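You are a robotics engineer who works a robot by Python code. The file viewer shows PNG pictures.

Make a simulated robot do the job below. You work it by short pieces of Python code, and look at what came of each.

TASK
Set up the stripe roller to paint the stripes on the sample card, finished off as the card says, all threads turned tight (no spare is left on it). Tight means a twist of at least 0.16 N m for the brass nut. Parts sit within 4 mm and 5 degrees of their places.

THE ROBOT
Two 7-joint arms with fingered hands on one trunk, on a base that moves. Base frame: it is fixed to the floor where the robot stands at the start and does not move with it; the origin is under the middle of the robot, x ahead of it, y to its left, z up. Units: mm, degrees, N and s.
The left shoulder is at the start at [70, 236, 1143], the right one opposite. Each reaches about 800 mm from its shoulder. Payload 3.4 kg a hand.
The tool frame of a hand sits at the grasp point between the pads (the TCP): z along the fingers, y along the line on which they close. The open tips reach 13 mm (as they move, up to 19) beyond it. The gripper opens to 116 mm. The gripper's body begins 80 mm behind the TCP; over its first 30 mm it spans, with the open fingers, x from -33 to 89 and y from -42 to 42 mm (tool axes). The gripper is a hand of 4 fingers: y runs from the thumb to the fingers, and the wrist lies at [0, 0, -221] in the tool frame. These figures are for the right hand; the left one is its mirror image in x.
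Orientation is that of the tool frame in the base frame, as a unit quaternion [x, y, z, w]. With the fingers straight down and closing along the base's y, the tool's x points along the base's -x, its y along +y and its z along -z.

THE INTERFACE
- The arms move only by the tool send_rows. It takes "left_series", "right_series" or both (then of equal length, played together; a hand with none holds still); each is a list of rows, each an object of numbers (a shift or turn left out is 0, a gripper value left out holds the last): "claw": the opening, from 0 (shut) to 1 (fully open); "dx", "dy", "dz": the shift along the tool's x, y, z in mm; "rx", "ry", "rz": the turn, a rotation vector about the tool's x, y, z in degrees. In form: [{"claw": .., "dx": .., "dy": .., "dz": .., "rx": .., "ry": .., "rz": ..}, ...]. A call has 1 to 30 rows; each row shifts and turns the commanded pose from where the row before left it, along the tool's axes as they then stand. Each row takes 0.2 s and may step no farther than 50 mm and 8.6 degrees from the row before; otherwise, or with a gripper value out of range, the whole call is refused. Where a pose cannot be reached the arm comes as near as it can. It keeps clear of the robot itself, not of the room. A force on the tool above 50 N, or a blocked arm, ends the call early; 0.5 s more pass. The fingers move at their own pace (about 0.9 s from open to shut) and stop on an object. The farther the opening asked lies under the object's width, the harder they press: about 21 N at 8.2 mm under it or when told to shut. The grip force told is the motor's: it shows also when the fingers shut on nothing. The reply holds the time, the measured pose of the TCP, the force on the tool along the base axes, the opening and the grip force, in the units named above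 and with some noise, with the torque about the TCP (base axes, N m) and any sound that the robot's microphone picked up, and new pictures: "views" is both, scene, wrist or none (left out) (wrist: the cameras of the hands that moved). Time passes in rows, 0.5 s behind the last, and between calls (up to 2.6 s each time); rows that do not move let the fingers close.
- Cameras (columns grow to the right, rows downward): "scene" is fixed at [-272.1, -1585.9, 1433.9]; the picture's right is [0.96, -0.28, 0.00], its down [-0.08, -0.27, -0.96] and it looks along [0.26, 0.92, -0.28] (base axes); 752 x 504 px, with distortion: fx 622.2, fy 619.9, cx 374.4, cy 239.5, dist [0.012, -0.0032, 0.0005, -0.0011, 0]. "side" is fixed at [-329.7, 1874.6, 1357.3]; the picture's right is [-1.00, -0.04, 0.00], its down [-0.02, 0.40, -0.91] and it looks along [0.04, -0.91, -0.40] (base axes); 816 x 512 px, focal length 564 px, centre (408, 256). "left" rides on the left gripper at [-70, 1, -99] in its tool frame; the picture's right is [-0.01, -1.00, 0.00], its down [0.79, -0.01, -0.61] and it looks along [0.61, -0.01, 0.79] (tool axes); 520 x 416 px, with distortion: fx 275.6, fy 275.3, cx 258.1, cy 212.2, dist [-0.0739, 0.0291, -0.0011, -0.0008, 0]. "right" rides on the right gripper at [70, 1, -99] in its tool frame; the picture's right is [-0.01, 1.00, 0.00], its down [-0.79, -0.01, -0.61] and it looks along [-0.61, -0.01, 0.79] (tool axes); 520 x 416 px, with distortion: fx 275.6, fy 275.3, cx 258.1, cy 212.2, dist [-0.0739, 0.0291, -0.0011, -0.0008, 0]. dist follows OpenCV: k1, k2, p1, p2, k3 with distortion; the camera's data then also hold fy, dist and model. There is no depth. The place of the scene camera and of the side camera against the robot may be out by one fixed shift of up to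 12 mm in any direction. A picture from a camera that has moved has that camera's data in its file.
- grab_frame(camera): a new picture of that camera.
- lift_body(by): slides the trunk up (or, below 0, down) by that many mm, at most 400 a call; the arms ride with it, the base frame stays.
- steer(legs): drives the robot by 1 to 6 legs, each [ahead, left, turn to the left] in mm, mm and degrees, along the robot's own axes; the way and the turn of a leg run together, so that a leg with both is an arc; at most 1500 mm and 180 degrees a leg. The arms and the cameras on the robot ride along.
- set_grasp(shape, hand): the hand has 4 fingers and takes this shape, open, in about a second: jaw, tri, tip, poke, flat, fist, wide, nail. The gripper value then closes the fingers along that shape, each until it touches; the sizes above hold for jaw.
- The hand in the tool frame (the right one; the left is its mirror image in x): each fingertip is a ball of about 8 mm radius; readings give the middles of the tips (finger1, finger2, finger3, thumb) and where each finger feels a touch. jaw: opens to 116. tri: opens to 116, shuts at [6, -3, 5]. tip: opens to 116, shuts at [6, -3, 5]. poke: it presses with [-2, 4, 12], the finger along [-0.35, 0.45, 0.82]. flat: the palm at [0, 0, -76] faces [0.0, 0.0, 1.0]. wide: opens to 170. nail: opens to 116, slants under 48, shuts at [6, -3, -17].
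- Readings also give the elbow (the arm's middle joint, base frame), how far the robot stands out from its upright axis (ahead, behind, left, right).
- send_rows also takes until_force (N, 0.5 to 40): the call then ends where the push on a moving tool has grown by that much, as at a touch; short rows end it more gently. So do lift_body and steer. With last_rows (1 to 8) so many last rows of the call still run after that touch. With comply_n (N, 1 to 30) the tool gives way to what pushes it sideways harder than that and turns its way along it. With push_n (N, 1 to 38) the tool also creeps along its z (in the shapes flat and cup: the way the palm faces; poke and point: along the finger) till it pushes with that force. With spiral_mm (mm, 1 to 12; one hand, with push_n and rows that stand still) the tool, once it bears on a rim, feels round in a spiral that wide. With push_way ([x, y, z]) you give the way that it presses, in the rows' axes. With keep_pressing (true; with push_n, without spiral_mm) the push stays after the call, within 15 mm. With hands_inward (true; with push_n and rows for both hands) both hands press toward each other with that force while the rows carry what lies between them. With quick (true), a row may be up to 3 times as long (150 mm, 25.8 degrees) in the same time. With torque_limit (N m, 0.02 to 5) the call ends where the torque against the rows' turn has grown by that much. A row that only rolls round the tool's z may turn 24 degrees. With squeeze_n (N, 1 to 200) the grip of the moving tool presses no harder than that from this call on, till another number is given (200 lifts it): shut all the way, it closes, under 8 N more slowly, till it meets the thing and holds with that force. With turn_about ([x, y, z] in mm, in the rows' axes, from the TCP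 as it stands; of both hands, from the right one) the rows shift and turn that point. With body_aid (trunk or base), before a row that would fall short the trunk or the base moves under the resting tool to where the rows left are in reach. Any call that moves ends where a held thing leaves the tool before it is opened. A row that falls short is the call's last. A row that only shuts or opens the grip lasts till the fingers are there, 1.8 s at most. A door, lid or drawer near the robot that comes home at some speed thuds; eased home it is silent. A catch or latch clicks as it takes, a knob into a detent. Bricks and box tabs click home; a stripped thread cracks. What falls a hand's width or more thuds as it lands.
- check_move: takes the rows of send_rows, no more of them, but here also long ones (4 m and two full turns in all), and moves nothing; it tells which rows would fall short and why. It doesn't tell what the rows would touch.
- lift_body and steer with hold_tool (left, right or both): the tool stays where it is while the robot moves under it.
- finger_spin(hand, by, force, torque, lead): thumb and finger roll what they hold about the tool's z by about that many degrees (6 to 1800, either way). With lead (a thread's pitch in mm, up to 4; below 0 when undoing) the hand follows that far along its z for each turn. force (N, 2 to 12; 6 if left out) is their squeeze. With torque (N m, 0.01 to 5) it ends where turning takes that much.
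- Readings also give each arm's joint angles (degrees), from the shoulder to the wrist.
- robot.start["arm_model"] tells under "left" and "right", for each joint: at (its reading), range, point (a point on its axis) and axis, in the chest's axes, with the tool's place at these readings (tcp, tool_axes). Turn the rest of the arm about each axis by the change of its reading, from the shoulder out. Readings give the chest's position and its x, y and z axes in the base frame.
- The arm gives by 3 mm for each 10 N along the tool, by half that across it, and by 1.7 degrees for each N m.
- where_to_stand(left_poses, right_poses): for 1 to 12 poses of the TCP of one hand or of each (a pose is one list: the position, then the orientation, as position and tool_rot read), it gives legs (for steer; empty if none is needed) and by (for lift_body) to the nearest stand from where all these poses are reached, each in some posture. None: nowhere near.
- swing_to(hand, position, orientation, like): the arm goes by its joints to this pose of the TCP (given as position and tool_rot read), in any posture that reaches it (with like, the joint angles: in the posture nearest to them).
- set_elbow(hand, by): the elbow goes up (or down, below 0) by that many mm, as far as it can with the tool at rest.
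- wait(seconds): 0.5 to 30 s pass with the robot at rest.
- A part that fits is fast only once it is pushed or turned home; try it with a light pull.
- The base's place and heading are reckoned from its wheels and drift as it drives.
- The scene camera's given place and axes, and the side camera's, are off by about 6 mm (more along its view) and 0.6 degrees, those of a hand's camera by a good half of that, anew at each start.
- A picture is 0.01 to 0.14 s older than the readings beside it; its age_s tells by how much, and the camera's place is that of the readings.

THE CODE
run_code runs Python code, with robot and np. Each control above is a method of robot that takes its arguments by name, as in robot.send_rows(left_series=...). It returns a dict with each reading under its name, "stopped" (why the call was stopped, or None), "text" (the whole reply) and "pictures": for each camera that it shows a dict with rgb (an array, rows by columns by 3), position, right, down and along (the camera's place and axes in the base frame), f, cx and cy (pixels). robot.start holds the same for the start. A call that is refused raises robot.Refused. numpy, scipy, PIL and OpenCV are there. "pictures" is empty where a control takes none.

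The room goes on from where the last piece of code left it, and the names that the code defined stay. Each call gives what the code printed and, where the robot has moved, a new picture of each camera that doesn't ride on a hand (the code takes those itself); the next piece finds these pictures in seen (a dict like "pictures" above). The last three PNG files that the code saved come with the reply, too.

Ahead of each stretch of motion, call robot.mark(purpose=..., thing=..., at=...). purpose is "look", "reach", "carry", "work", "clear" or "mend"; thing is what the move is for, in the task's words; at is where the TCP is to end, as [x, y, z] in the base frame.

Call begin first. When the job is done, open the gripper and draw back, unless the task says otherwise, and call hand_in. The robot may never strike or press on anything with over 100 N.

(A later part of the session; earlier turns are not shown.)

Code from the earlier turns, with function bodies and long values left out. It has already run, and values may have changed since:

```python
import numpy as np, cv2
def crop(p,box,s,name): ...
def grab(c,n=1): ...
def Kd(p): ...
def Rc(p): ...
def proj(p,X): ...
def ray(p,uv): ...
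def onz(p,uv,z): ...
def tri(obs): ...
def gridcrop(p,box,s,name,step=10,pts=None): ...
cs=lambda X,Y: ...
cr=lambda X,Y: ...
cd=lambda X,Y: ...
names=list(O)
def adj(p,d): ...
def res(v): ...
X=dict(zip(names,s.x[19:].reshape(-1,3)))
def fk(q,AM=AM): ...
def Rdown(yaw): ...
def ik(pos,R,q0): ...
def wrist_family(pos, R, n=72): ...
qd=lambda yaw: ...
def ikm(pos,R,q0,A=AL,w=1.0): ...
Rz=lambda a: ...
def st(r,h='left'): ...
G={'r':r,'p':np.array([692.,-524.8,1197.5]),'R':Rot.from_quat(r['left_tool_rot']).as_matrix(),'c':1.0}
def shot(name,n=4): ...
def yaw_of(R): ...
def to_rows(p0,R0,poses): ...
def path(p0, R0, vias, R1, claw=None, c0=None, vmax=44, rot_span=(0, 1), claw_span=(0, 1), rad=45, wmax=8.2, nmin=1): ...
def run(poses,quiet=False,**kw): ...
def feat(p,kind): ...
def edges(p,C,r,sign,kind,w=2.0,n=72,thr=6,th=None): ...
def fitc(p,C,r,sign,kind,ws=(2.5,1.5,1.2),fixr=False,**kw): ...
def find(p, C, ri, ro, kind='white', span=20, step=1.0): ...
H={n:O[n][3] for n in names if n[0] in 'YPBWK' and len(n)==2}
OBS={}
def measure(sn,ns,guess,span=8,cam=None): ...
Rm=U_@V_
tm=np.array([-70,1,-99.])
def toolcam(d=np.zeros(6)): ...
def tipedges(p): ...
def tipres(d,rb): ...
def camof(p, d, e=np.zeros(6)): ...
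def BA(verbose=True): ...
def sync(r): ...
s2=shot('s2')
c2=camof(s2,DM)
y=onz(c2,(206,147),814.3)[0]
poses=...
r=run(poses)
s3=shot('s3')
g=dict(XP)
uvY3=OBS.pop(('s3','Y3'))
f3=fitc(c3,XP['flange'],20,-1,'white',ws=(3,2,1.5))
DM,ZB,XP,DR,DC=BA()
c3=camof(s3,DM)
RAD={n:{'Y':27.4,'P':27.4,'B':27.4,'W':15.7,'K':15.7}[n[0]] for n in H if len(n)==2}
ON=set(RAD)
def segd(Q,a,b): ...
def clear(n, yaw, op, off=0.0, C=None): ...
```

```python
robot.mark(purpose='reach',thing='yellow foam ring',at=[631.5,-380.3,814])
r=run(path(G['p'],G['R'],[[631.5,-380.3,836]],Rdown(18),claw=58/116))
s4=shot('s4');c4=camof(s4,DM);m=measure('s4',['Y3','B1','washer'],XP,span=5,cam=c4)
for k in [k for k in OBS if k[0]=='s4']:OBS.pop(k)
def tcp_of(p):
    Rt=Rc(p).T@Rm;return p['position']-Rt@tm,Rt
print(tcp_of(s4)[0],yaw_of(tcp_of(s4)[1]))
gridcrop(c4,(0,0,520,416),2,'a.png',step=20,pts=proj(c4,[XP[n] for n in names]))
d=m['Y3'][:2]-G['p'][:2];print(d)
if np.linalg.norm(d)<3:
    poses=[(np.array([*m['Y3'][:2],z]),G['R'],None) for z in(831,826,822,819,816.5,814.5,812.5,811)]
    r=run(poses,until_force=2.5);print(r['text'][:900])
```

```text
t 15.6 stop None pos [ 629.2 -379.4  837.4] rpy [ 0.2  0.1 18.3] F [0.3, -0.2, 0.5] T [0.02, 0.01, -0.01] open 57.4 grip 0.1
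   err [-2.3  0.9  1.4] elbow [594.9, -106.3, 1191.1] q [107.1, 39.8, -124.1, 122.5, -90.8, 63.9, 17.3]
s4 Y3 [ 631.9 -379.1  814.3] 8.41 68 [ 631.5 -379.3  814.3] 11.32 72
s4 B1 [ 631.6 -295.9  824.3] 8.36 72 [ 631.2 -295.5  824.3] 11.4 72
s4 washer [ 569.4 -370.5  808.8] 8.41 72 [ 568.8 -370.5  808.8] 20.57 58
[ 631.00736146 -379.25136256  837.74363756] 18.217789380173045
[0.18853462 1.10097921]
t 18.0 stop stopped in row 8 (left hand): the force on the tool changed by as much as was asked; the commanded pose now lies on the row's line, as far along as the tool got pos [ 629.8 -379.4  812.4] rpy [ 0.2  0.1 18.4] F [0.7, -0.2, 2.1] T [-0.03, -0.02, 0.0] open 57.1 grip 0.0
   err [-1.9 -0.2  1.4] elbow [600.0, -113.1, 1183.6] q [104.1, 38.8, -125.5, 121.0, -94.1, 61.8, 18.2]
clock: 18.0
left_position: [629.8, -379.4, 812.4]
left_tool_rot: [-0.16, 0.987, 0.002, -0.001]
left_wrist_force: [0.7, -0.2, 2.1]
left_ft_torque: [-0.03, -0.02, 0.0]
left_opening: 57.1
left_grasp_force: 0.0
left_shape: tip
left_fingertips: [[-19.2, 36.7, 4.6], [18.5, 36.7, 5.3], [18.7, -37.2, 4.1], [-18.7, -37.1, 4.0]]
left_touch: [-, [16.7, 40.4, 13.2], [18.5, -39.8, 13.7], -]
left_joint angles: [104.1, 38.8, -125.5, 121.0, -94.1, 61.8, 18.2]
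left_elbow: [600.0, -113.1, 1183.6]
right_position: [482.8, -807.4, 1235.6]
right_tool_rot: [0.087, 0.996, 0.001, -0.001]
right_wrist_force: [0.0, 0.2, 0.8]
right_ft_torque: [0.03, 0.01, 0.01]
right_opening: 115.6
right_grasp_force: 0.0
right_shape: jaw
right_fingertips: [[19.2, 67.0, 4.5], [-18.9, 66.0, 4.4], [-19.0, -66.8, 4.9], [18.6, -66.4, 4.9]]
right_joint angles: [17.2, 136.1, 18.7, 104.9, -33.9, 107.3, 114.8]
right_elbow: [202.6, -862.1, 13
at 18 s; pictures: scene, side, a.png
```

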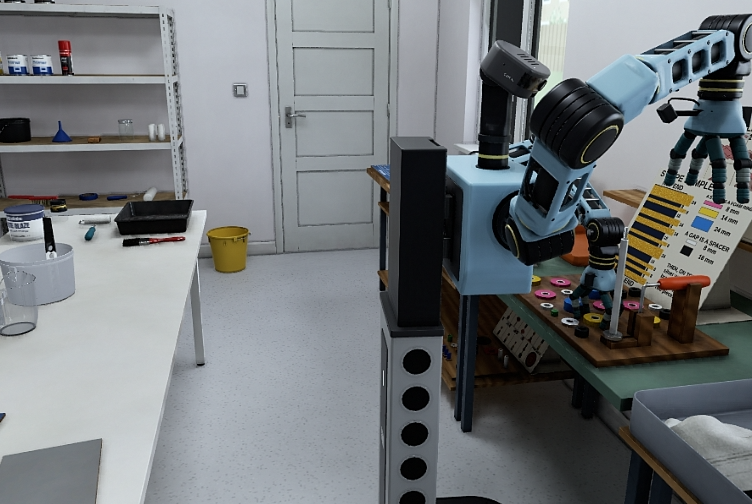

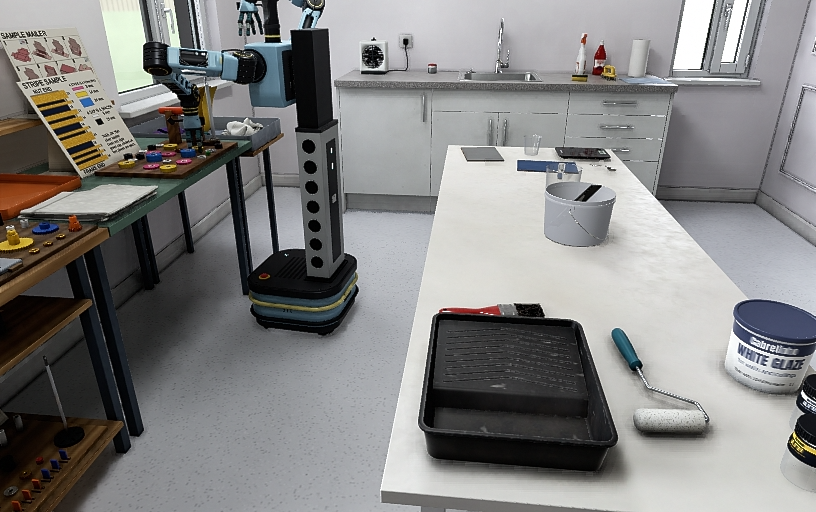

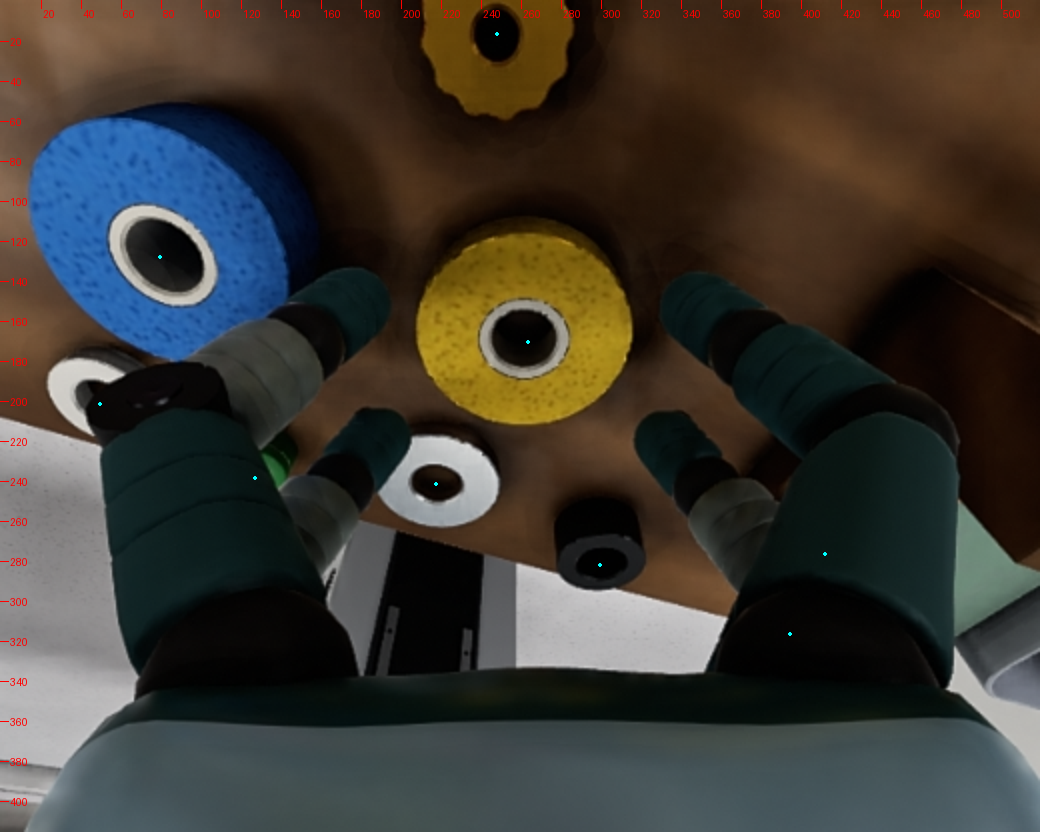

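```python
G['p']=np.array([630.2,-379.0,812.4])
robot.mark(purpose='reach',thing='yellow foam ring',at=[631,-379,813])
r=run([(np.array([631.2,-379.0,813.2]),G['R'],0.0),(np.array([631.2,-379.0,813.2]),G['R'],0.0)],squeeze_n=9);print(r['text'][:500])
s5=shot('s5');c5=camof(s5,DM);m=measure('s5',['Y3'],XP,span=4,cam=c5);OBS.pop(('s5','Y3'))
t,R=tcp_of(s5);print(t,R.T@(m['Y3']-t))
gridcrop(c5,(130,80,390,290),4,'a.png',step=20)
```

```text
t 19.1 stop None pos [ 632.  -380.   813.3] rpy [ 0.1 -0.  18.4] F [-0.9, 0.0, 0.8] T [-0.05, -0.05, 0.01] open 39.7 grip 6.4
   err [ 0.8 -1.   0.1] elbow [600.0, -113.1, 1183.6] q [104.1, 38.8, -125.4, 120.7, -94.0, 61.8, 17.8]
clock: 19.1
left_position: [632.0, -380.0, 813.3]
left_tool_rot: [-0.16, 0.987, 0.001, 0.0]
left_wrist_force: [-0.9, 0.0, 0.8]
left_ft_torque: [-0.05, -0.05, 0.01]
left_opening: 39.7
left_grasp_force: 6.4
left_shape: tip
left_fingertips: [[-19.0, 28.2, 5.1], [18.9, 28.8, 4.7], [18.8, -28.2, 5.4], [-18.5, -26.5, 5.1]]
left_touch: [[-15.9, 22.8, 5.2], -, [15.4, -24.4, 6.6], [-18.4, -27.2, 10.6]]
left_joint angles: [104.1, 38.8, -125.4, 120.7, -94.0, 61.8, 17.8]
left_elbow: [600.0, -113.1, 1183.6]

s5 Y3 [ 632.7 -377.3  814.3] 8.39 68 [ 632.2 -377.6  814.3] 11.27 72
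[ 632.00630561 -377.80961476  814.46812907] [-0.5395105   0.20059019  0.15696172]
at 19 s; pictures: scene, side, a.png
```

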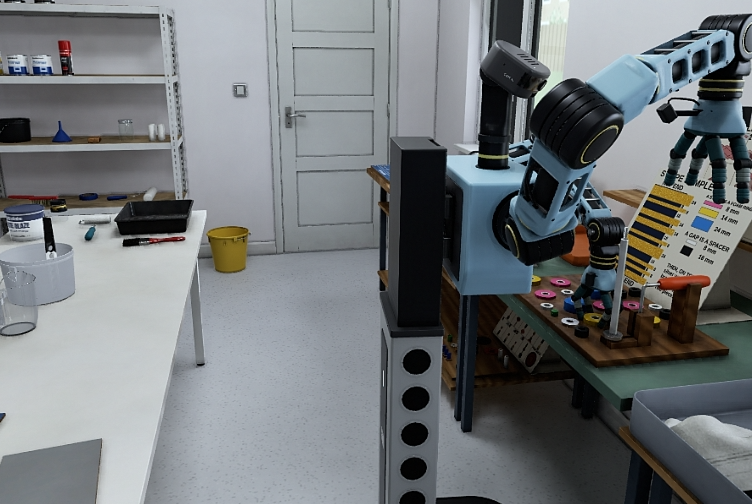

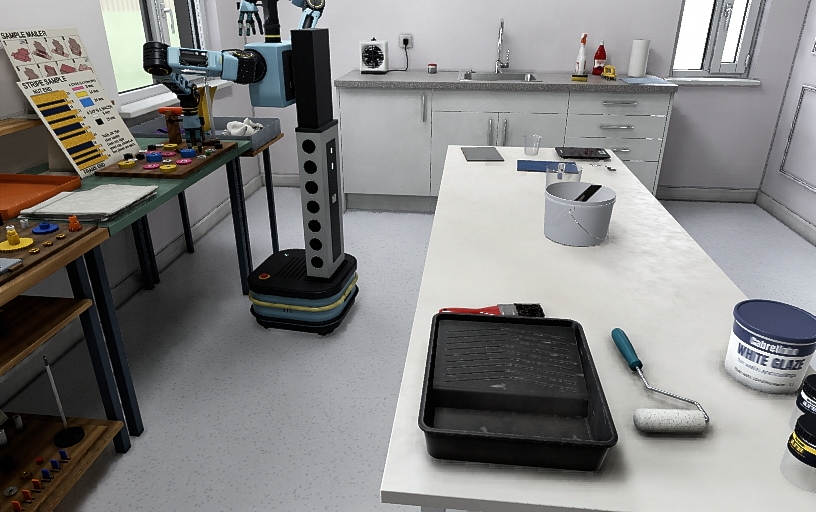

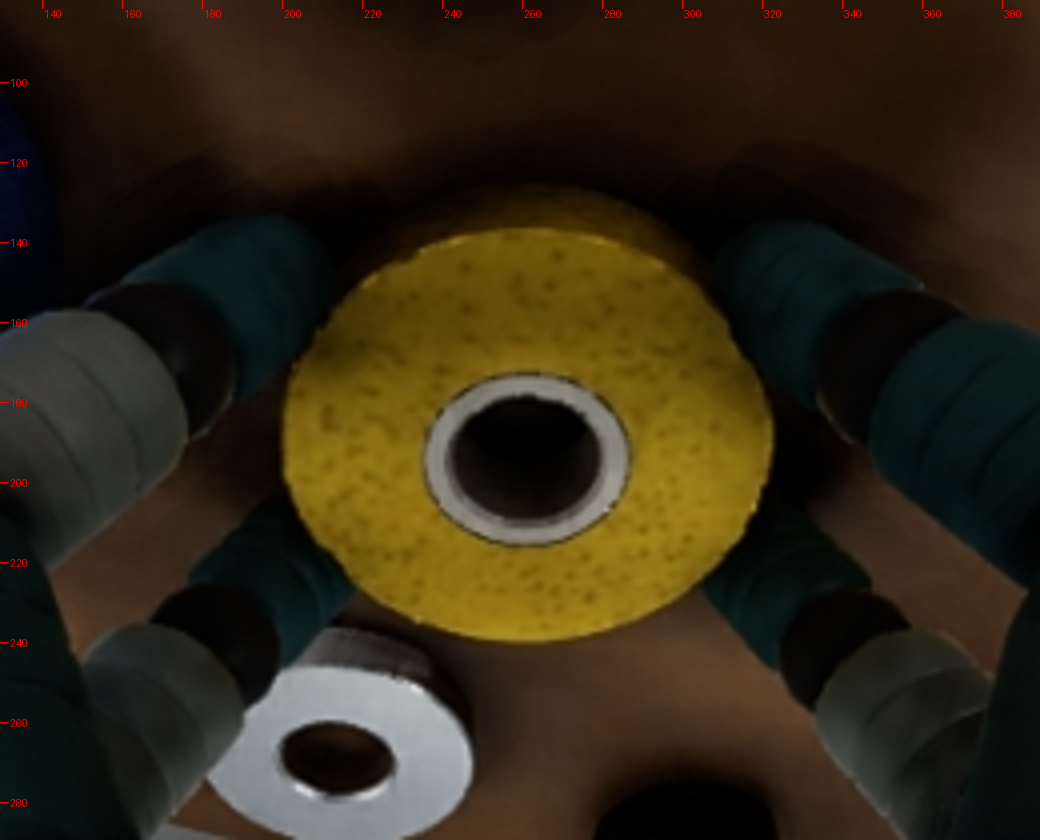

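```python
AX=np.array([597.6,-494.3]);YA=45
robot.mark(purpose='carry',thing='yellow foam ring',at=[*AX,1020])
p0=G['p'].copy()
poses=[(p0+[0,0,6],G['R'],None)]+path(p0+[0,0,6],G['R'],[[p0[0],p0[1]-5,1118],[*AX,1112],[*AX,1100]],Rdown(YA),rot_span=(.1,.85),rad=60)
print(robot.check_move(left_series=to_rows(G['p'],G['R'],poses))['text'])
r=run(poses);print(r['text'][:480])
s6=shot('s6');c6=camof(s6,DM)
gridcrop(c6,(100,0,420,290),4,'a.png',step=20,pts=proj(c6,[[*AX,z] for z in range(828,1079,25)]))
S=grab('scene',3);gridcrop(S,(590,170,670,260),10,'b.png')
```

```text
every row is in reach
left fingertips at the last pose, as now bent (base frame): [[591.0, -460.0, 1095.0], [564.0, -487.0, 1096.0], [605.0, -528.0, 1096.0], [631.0, -500.0, 1095.0]]
t 22.9 stop None pos [ 598.4 -492.4 1099.5] rpy [ 0.1  0.1 45. ] F [0.4, 0.0, -0.3] T [0.0, 0.01, -0.04] open 38.4 grip 9.1
   err [ 0.8  1.9 -0.5] elbow [560.2, -189.4, 1313.7] q [132.0, 20.9, -100.3, 102.9, -50.7, 87.7, 42.4]
clock: 22.9
left_position: [598.4, -492.4, 1099.5]
left_tool_rot: [-0.383, 0.924, 0.001, -0.001]
left_wrist_force: [0.4, 0.0, -0.3]
left_ft_torque: [0.0, 0.01, -0.04]
left_opening: 38.4
left_grasp_force: 9.1
left_shape: tip
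left_fingertips: [[-19.0, 27.5, 3.9], [19.1, 25.6, 4.1], [19.6, -28.1, 4.0], [-18.9, -26.3, 3.7]]
left_touch: [[-16.2, 22.0, 4.0], [17.8, 22.1, 4.1], [16.7, -23.2, 3.8], [-17.6, -21.5, 3.6]]
left_joint angles: [132.0, 20.9, -100.3, 102.9, -50.7, 87.7, 42.4
at 23 s; pictures: scene, side, a.png, b.png
```

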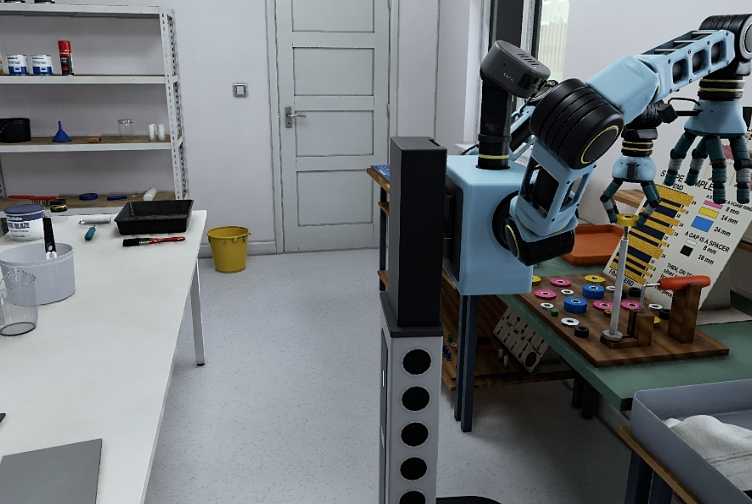

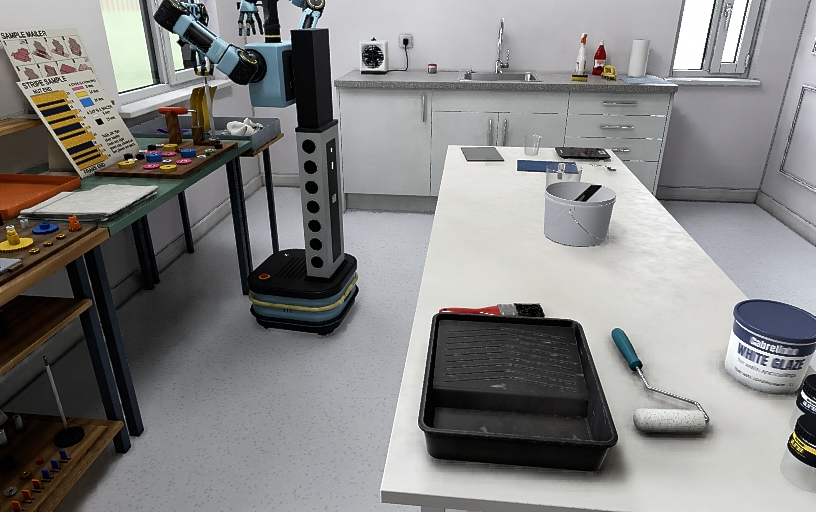

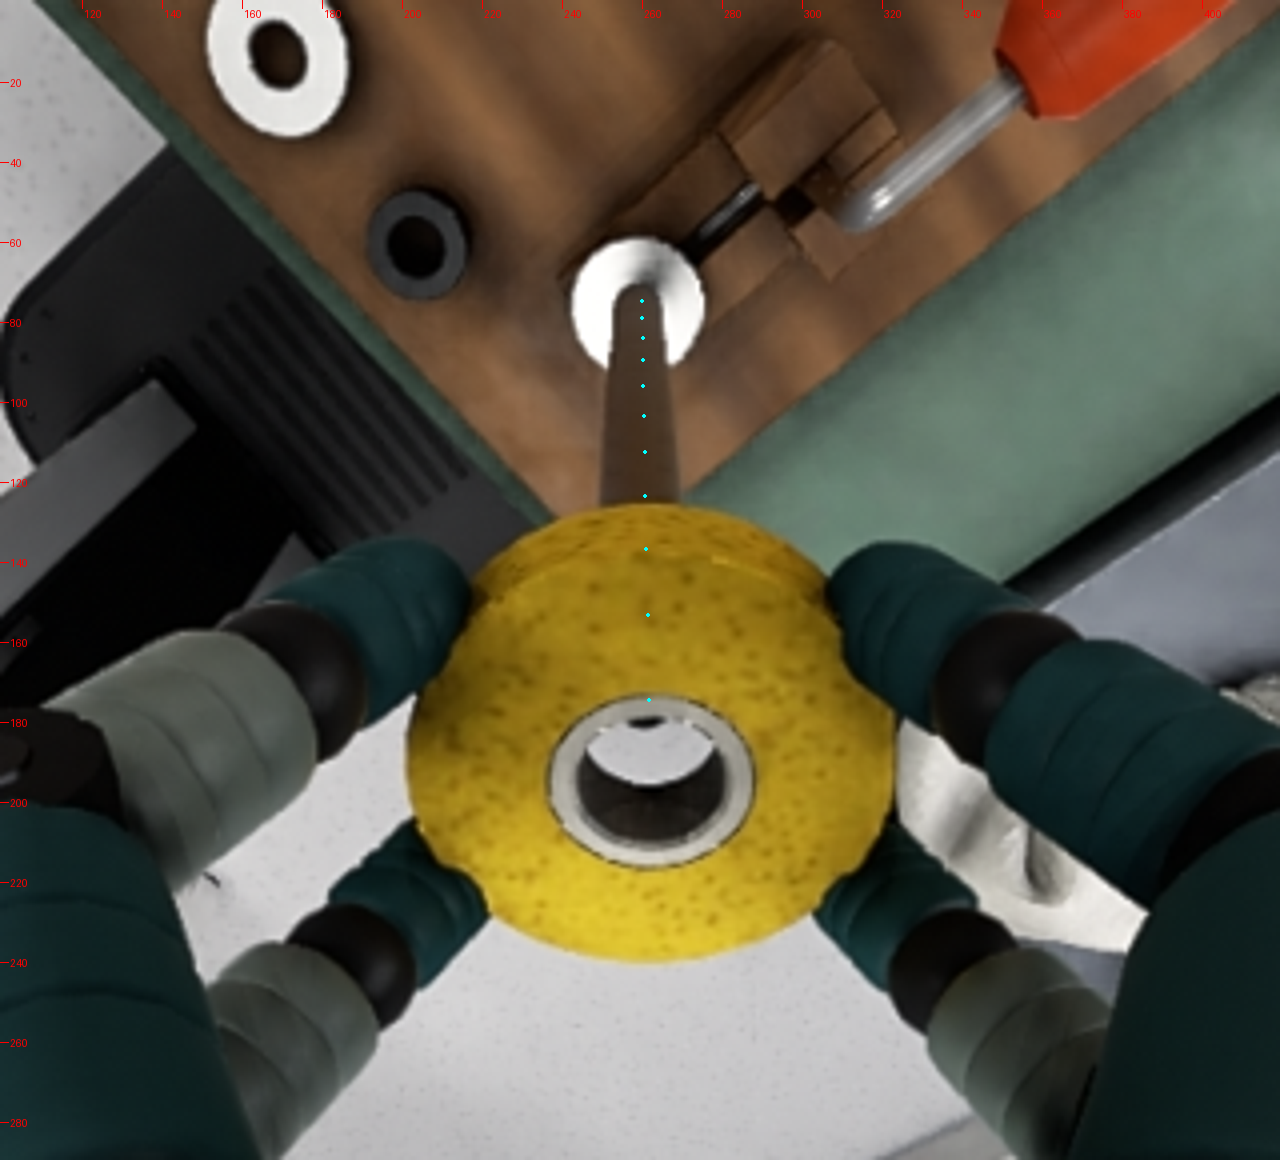

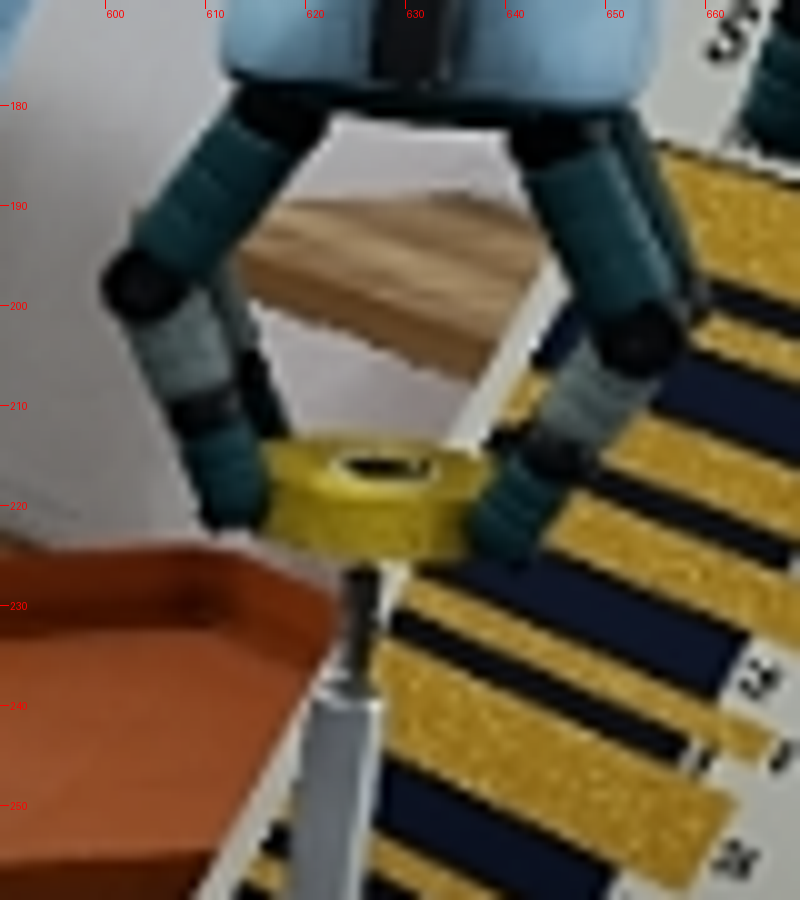

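```python
def camc(p,d=None):
    # camera placed by the commanded pose
    tc=toolcam(DM if d is None else d);q=dict(p);q['position']=p['cp']+p['cR']@tc['position'];q['right'],q['down'],q['along']=Rc(tc)@p['cR'].T;return q
def inhand(p,ztop,kind='ring'):
    c=camc(p);C=p['cp']+[0,0,-ztop]
    if kind=='ring':
        C=find(c,C,8,10.5,span=5);a=fitc(c,C,8.3,1,'white',ws=(1.5,1.2,1.));b=fitc(c,C,11.2,-1,'white',ws=(1.5,1.2,1.))
    return [(p['cR'].T@(f['C']-p['cp'])).round(2).tolist()+[round(f['r'],2),f['n']] for f in(a,b) if f]
print(inhand(s5,0),inhand(s6,0))
c=camc(s6);f=fitc(c,XP['flange'],20.4,-1,'white',ws=(3,2,1.5));print('flange',f['C'],f['r'],f['n'],s6['cR'].T@(f['C']-s6['cp']))
f=fitc(c6,XP['flange'],20.4,-1,'white',ws=(3,2,1.5));print('flange by given camera',f['C'],tcp_of(s6)[0])
I=s6['rgb'].astype(float)
for v in (85,100,110,120):
    row=I[v,240:280].mean(1);g_=np.gradient(row);print(v,np.round(g_).astype(int))
gridcrop(s6,(235,165,290,220),16,'a.png',step=5)
```

```text
[[-0.94, 0.23, 0.0, np.float64(8.38), 70], [-0.34, 0.16, 0.0, np.float64(11.26), 72]] [[0.4, -0.26, -0.0, np.float64(8.69), 42], [-0.1, -0.39, 0.0, np.float64(11.29), 72]]
flange [ 594.57232282 -497.75342266  827.93171419] 20.492531178928107 54 [  4.58282965  -0.30104751 272.06828581]
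flange by given camera [ 594.79690594 -495.16688026  827.93171419] [ 598.50740066 -492.95250402 1100.17106611]
85 [ -1  -1  -3  10  59  78  33   1   0   0   0 -27 -93 -76  -7   3   0   1
   0   1   2   1   1   1   4  42  92  54   0   0   0 -13 -68 -85 -29   2
   2   0   1   3]
100 [ -5  -4  -1   0   0  -1  -3  -2   1   2 -11 -17  -5   1   0  -1  -1   0
   0   1   1   1   1   0   1   3   7  11   8   1  -1   0   0   1   2   1
   0  -2   0   1]
110 [  1   0  -1  -1  -1  -1   0  -2  -4 -10 -19 -14  -4   0   0   0   0   0
   0   0   0   1   1   0   0   2   4   8  18  15   3   1   2   1   1   0
  -1  -1  -1  -1]
120 [ -1  -2  -4  -4  -2  -1   0   1  -3 -16 -19  -8  -3  -2  -1  -1  -1  -1
   0   0   0   0   1   1   1   2   4   4   9  16  11   2  -2  -7 -12 -10
   0   3   3   3]
at 23 s; pictures: a.png
```

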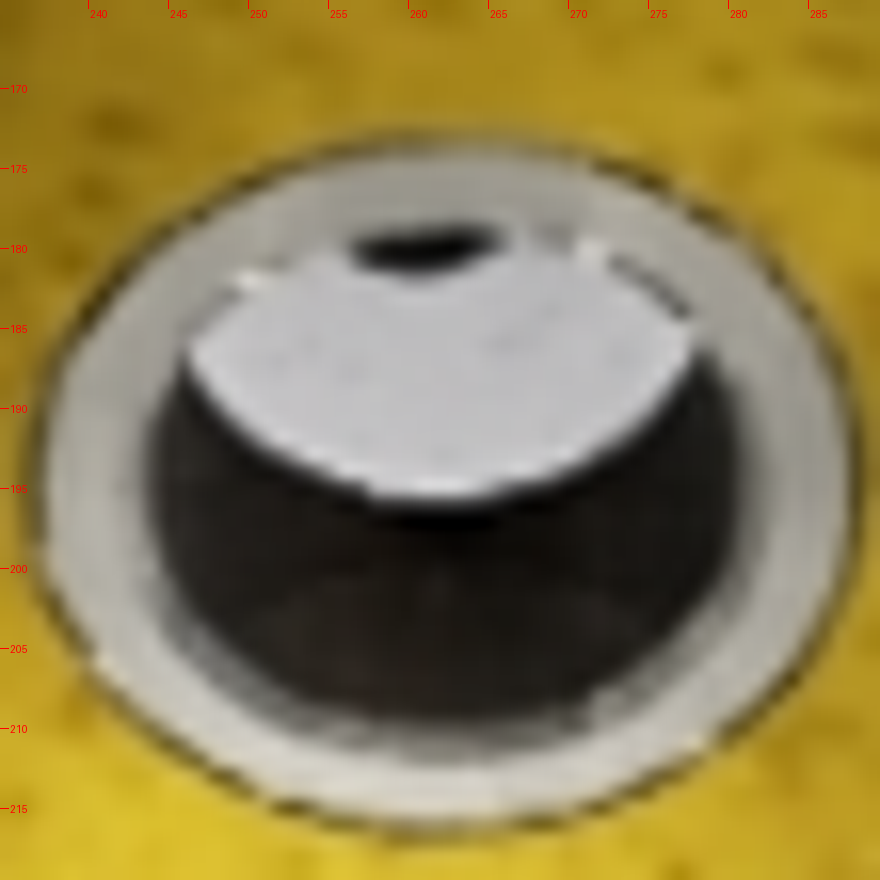

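```python
tc=toolcam(DM)
for z in(21,22,23):print(z,onz(tc,(260.6,181.5),z)[0])
for v,a,b in[(85,252.4,266.2),(110,250.1,268.3),(120,249.6,269.0)]:
    for z in range(60,280,1):
        Q=onz(tc,[(a,v),(b,v)],z)
        if Q[0,0]<3:print(v,z,Q.mean(0).round(2),np.linalg.norm(Q[0]-Q[1]).round(2));break
    for z in range(280,60,-1):
        Q=onz(tc,[(a,v),(b,v)],z)
        if Q[0,0]>3:print(v,z,Q.mean(0).round(2),np.linalg.norm(Q[0]-Q[1]).round(2));break
```

```text
21 [ 5.12372491  0.13219587 21.        ]
22 [ 5.73548911  0.11420871 22.        ]
23 [ 6.34725332  0.09622156 23.        ]
85 60 [-33.48   0.91  60.  ] 7.63
85 280 [ 16.23  -1.04 280.  ] 18.0
110 60 [-19.65   0.84  60.  ] 10.58
110 280 [ 48.85  -1.2  280.  ] 24.96
120 60 [-13.72   0.73  60.  ] 11.52
120 280 [ 62.83  -1.47 280.  ] 27.17
at 23 s; pictures: none, as the robot has not moved
```

```python
AX=(G['p']+G['R']@[3.0,.4,0])[:2];print(AX)
r=run([(np.array([*AX,z]),G['R'],None) for z in(1096,1091,1086,1081,1076,1071,1067)],until_force=3)
s7=shot('s7');c7=camof(s7,DM);print(inhand(s7,0),tcp_of(s7)[0])
gridcrop(s7,(200,150,320,240),10,'a.png',step=5,pts=proj(tc,[[0,0,z] for z in(0,-5,-10,-11,-12)]))
S=grab('scene',3);gridcrop(S,(590,190,670,270),10,'b.png')
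f=fitc(camc(s7),XP['flange'],20.4,-1,'white',ws=(4,2,1.5));print('flange',f['C'],f['r'],f['n'],s7['cR'].T@(f['C']-s7['cp']))
```

```text
[ 595.19583694 -496.13847763]
t 24.9 stop None pos [ 595.3 -495.  1067.3] rpy [ 0.1  0.1 45. ] F [0.4, 0.2, 0.6] T [-0.03, 0.0, -0.04] open 38.4 grip 8.7
   err [0.1 1.1 0.3] elbow [563.3, -193.5, 1311.2] q [130.7, 20.6, -103.2, 106.6, -52.8, 82.7, 44.0]
[[-0.04, -0.39, 0.0, np.float64(9.14), 62], [-0.12, -0.41, 0.0, np.float64(11.29), 72]] [ 595.97435285 -494.85800981 1068.24033892]
flange [ 595.09318922 -497.1874386   827.93171419] 20.461155365308883 58 [  0.81431031  -0.66914451 239.06828581]
at 25 s; pictures: scene, side, a.png, b.png
```

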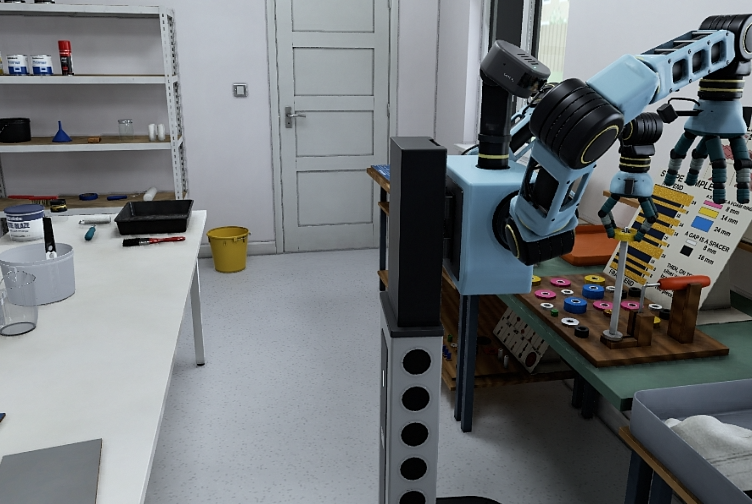

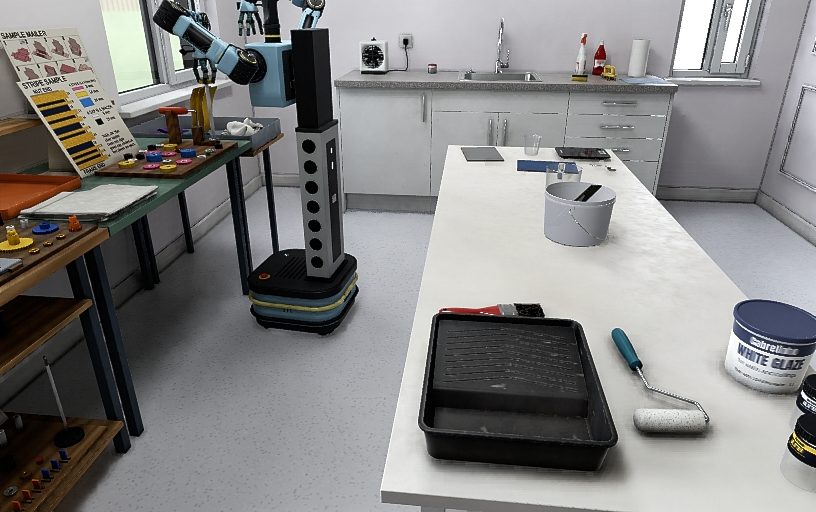

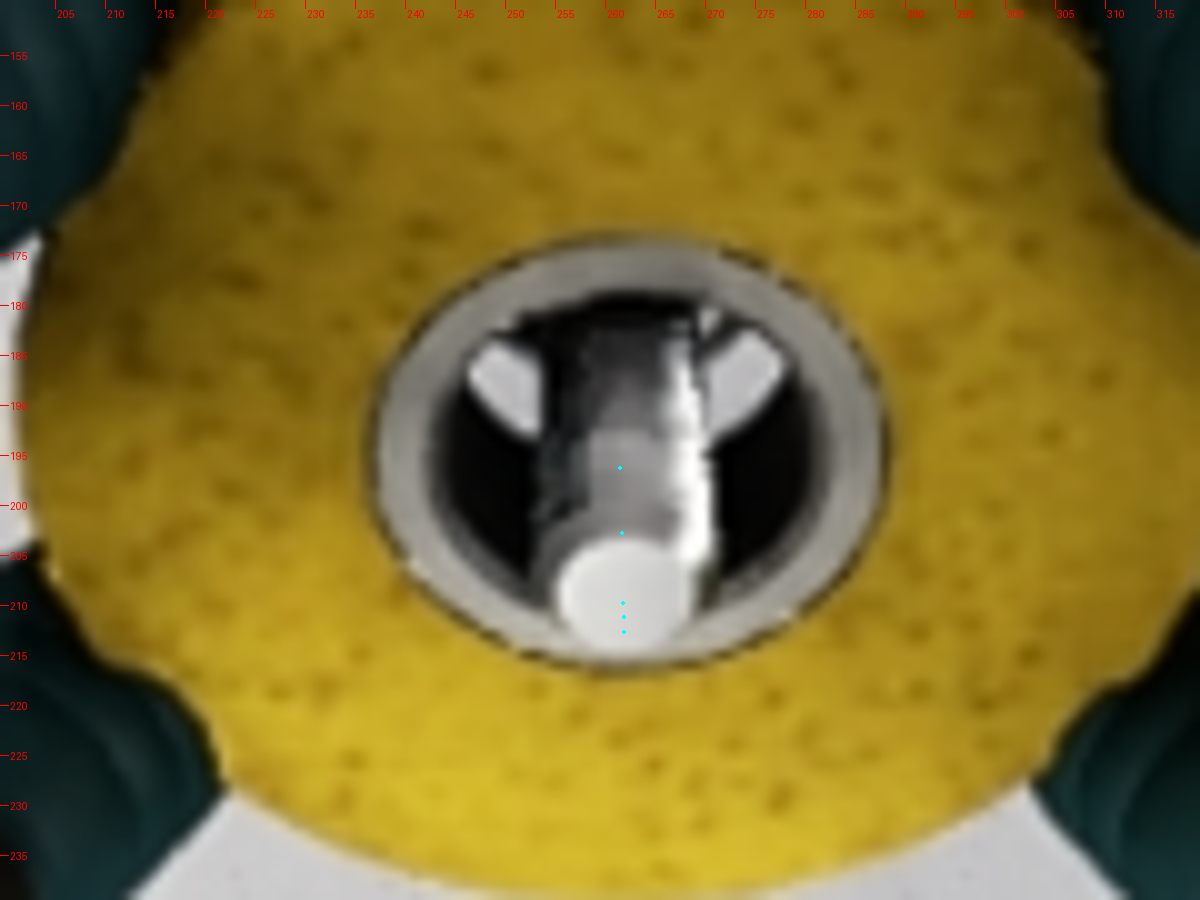

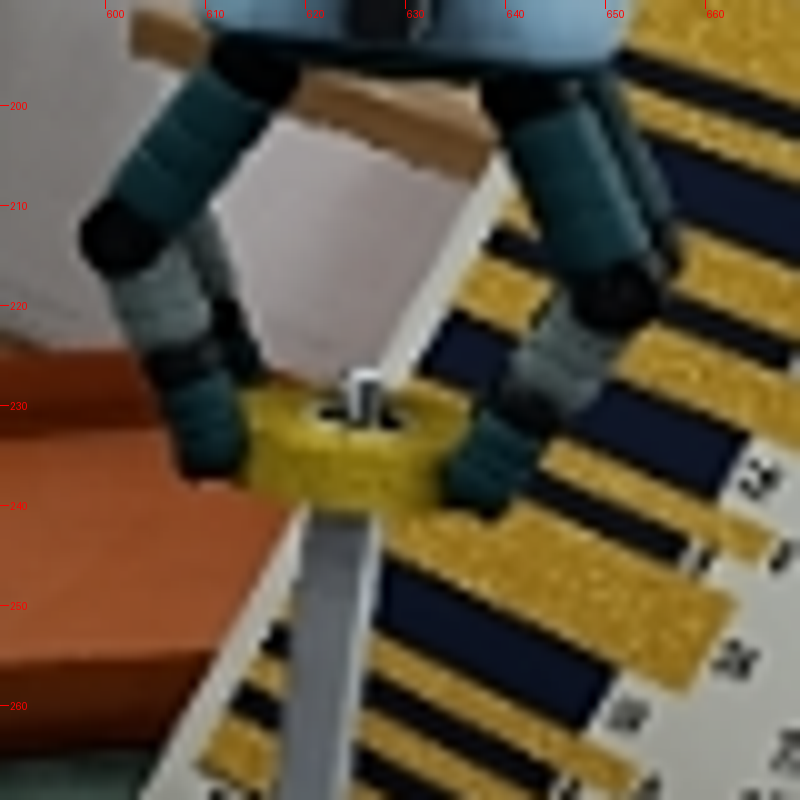

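```python
r=run([(np.array([*AX,z]),G['R'],None) for z in(1064,1060,1055,1050,1045,1040,1035,1030,1025,1020,1016)],until_force=4)
s8=shot('s8');print(inhand(s8,0),tcp_of(s8)[0])
gridcrop(s8,(130,60,390,360),4,'a.png',step=10)
S=grab('scene',3);gridcrop(S,(580,200,670,290),10,'b.png')
```

```text
t 27.6 stop None pos [ 595.2 -495.8 1016. ] rpy [ 0.1 -0.  44.9] F [-1.1, 1.0, 0.3] T [0.0, -0.01, 0.0] open 38.4 grip 9.4
   err [0.  0.3 0. ] elbow [576.5, -195.3, 1291.6] q [126.7, 20.1, -107.0, 110.9, -58.2, 76.4, 46.6]
[[-0.12, -0.54, 0.0, np.float64(9.26), 48], [-0.08, -0.44, 0.0, np.float64(11.34), 50]] [ 596.78536243 -495.81414326 1016.36251513]
at 28 s; pictures: scene, side, a.png, b.png
```

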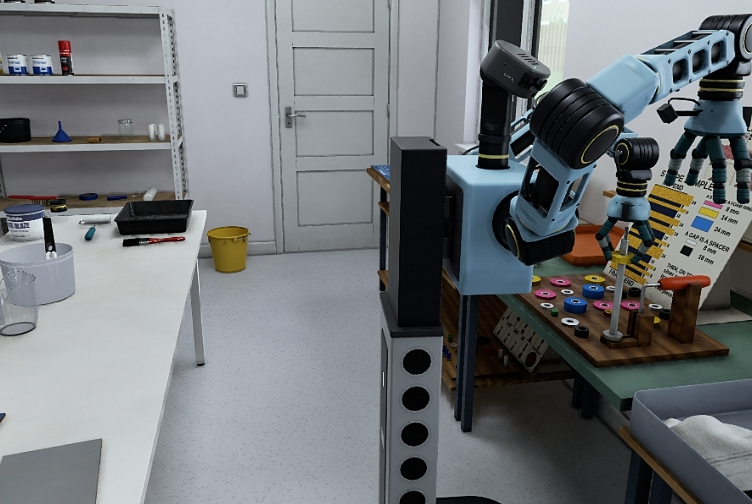

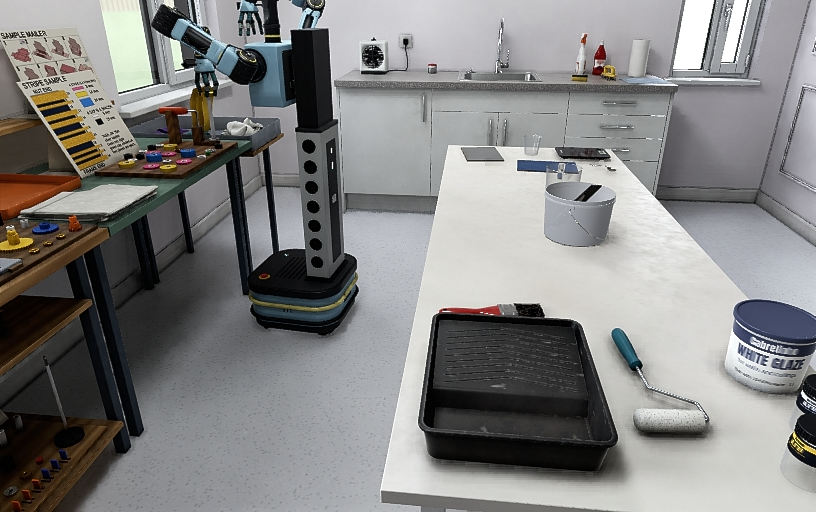

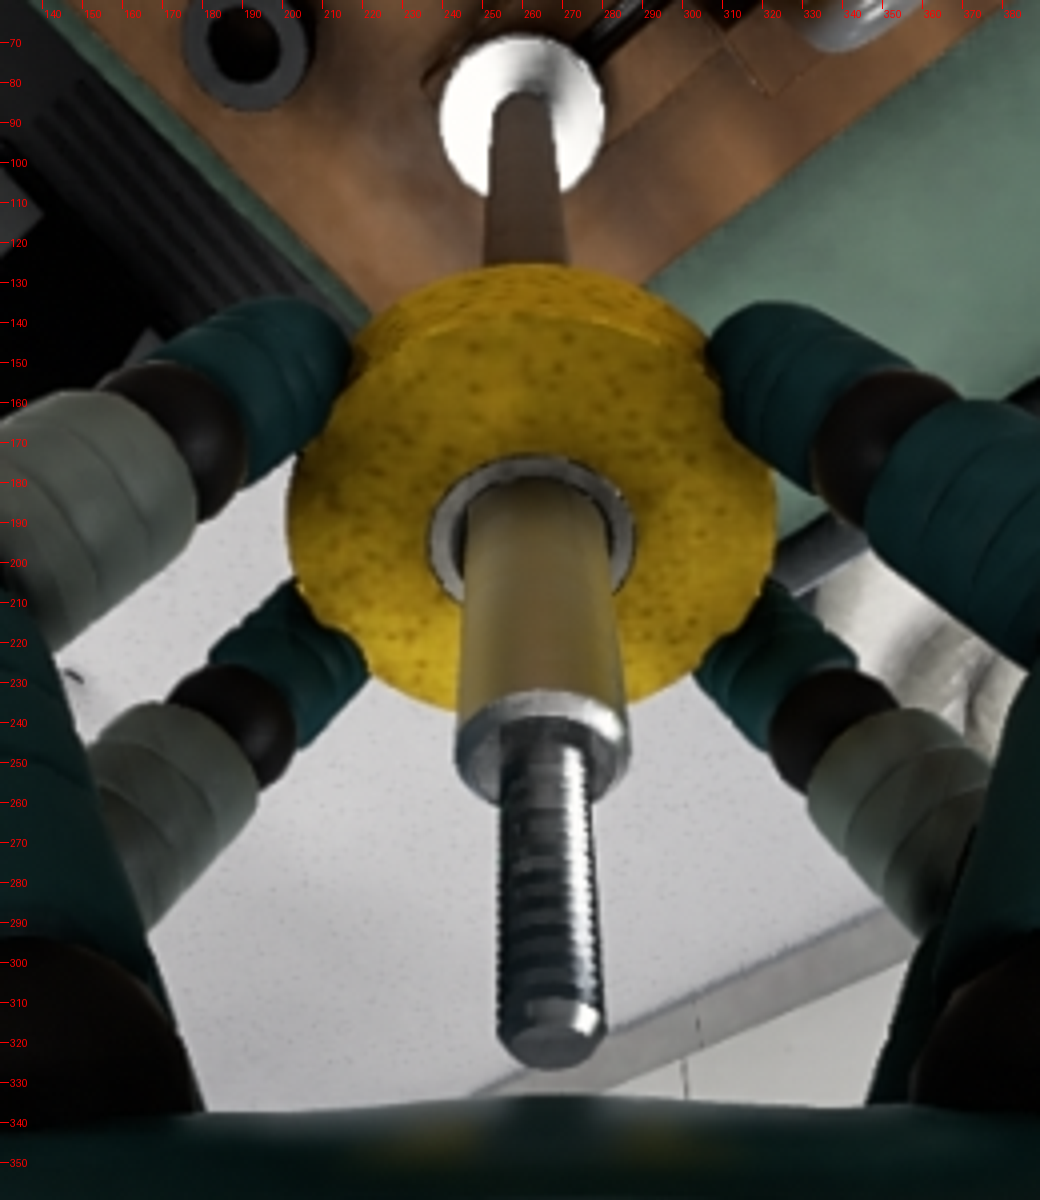

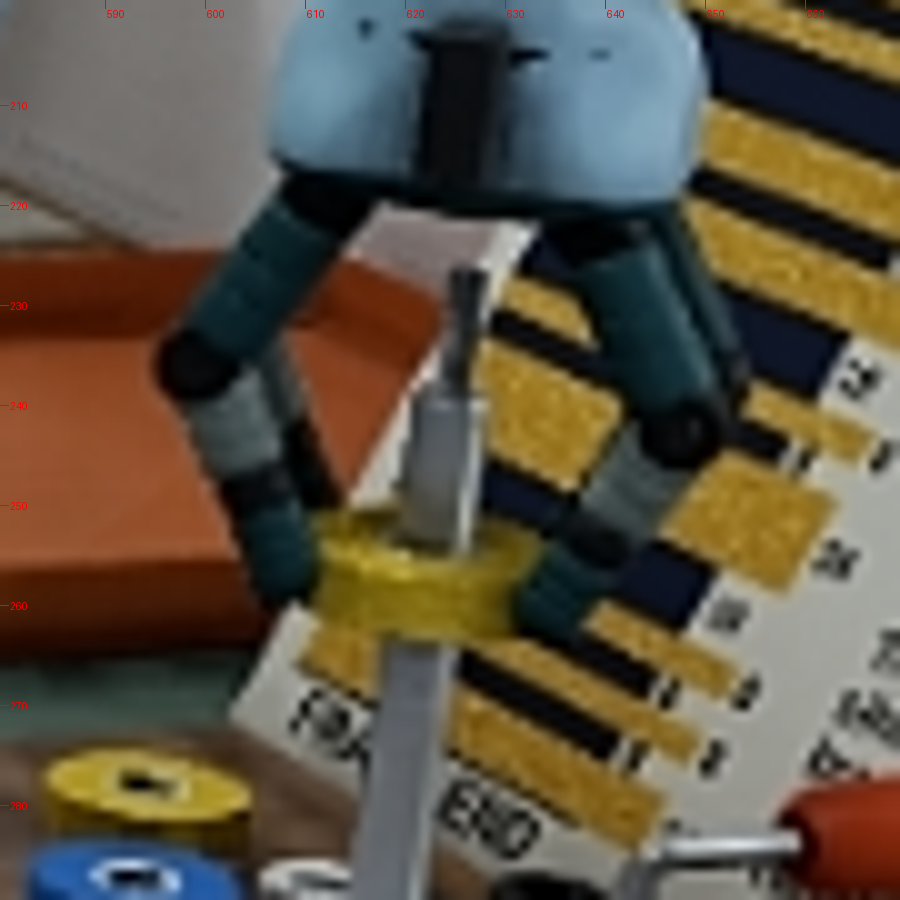

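```python
robot.mark(purpose='clear',thing='yellow foam ring',at=[*AX,1016])
r=run([(G['p'],G['R'],52/116)]);print([l for l in r['text'].split('\n') if not l.startswith(('right','left_j','chest','robot','trunk','stands'))])
s9=shot('s9')
gridcrop(s9,(130,20,390,360),3,'a.png',step=10)
S=grab('scene',3);gridcrop(S,(570,220,680,360),7,'b.png')
for n in ['W1','W2','W3','W4','W5']:print(n,[(y,clear(n,y,26)[0][0],clear(n,y,26)[1][0]) for y in range(-15,136,15)])
```

```text
t 28.8 stop None pos [ 595.3 -495.9 1016. ] rpy [ 0.   0.1 44.9] F [-0.2, -0.5, -0.5] T [0.02, 0.0, 0.02] open 52.3 grip 0.2
   err [0.1 0.2 0. ] elbow [576.5, -195.3, 1291.6] q [126.7, 20.1, -107.0, 110.9, -58.2, 76.4, 46.6]
['clock: 28.8', 'left_position: [595.3, -495.9, 1016.0]', 'left_tool_rot: [-0.382, 0.924, 0.0, -0.001]', 'left_wrist_force: [-0.2, -0.5, -0.5]', 'left_mean force: [0.04, -0.05, 0.0]', 'left_ft_torque: [0.02, 0.0, 0.02]', 'left_opening: 52.3', 'left_grasp_force: 0.2', 'left_shape: tip', 'left_fingertips: [[-19.4, 33.8, 4.0], [18.7, 34.2, 4.5], [19.5, -34.9, 4.7], [-18.9, -34.2, 3.5]]', 'left_elbow: [576.5, -195.3, 1291.6]', "left joints allow a turn about the tool's z of: [230.0, -170.0]", 'heard: thud']
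W1 [(-15, np.float64(13.8), np.float64(154.6)), (0, np.float64(9.2), np.float64(157.3)), (15, np.float64(6.0), np.float64(157.3)), (30, np.float64(3.5), np.float64(154.6)), (45, np.float64(4.9), np.float64(155.2)), (60, np.float64(9.8), np.float64(159.1)), (75, np.float64(12.4), np.float64(165.7)), (90, np.float64(7.7), np.float64(172.1)), (105, np.float64(5.6), np.float64(172.1)), (120, np.float64(4.1), np.float64(165.9)), (135, np.float64(3.9), np.float64(159.2))]
W2 [(-15, np.float64(9.4), np.float64(223.8)), (0, np.float64(6.5), np.float64(226.8)), (15, np.float64(3.3), np.float64(223.1)), (30, np.float64(2.9), np.float64(222.5)), (45, np.float64(1.2), np.float64(225.2)), (60, np.float64(2.7), np.float64(230.9)), (75, np.float64(7.2), np.float64(239.0)), (90, np.float64(4.9), np.float64(245.9)), (105, np.float64(2.8), np.float64(236.5)), (120, np.float64(1.9), np.float64(229.0)), (135, np.float64(1.4), np.float64(224.1))]
W3 [(-15, np.float64(4.8), np.float64(225.0)), (0, np.float64(3.2), np.float64(226.0)), (15, np.float64(-2.7), np.float64(223.0)), (30, np.float64(-5.7), np.float64(223.2)), (45, np.float64(-4.2), np.float64(226.6)), (60, np.float64(1.0), np.float64(232.9)), (75, np.float64(6.4), np.float64(240.6)), (90, np.float64(5.8), np.float64(242.9)), (105, np.float64(-0.7), np.float64(234.7)), (120, np.float64(-5.1), np.float64(228.0)), (135, np.float64(-5.3), np.float64(223.8))]
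W4 [(-15, np.float64(4.7), np.float64(94.0)), (0, np.float64(-1.4), np.float64(90.4)), (15, np.float64(-5.5), np.float64(90.3)), (30, np.float64(-6.2), np.float64(93.9)), (45, np.float64(-3.3), np.float64(100.5)), (60, np.float64(2.2), np.float64(108.6)), (75, np.float64(2.2), np.float64(111.6)), (90, np.float64(-3.3), np.float64(103.4)), (105, np.float64(-6.2), np.float64(96.3)), (120, np.float64(-5.5), np.float64(91.4)), (135, np.float64(-1.5), np.float64(89.9))]
W5 [(-15, np.float64(10.7), np.float64(-14.7)), (0, np.float64(7.7), np.float64(-15.6)), (15, np.float64(4.2), np.float64(-10.0)), (30, np.float64(1.4), np.float64(-1.9)), (45, np.float64(2.4), np.float64(2.3)), (60, np.float64(6.9), np.float64(5.5)), (75, np.float64(10.5), np.float64(4.7)), (90, np.float64(6.5), np.float64(-5.3)), (105, np.float64(5.3), np.float64(-12.7)), (120, np.float64(2.0), np.float64(-16.1)), (135, np.float64(1.6), np.float64(-12.8))]
at 29 s; pictures: scene, side, a.png, b.png
```

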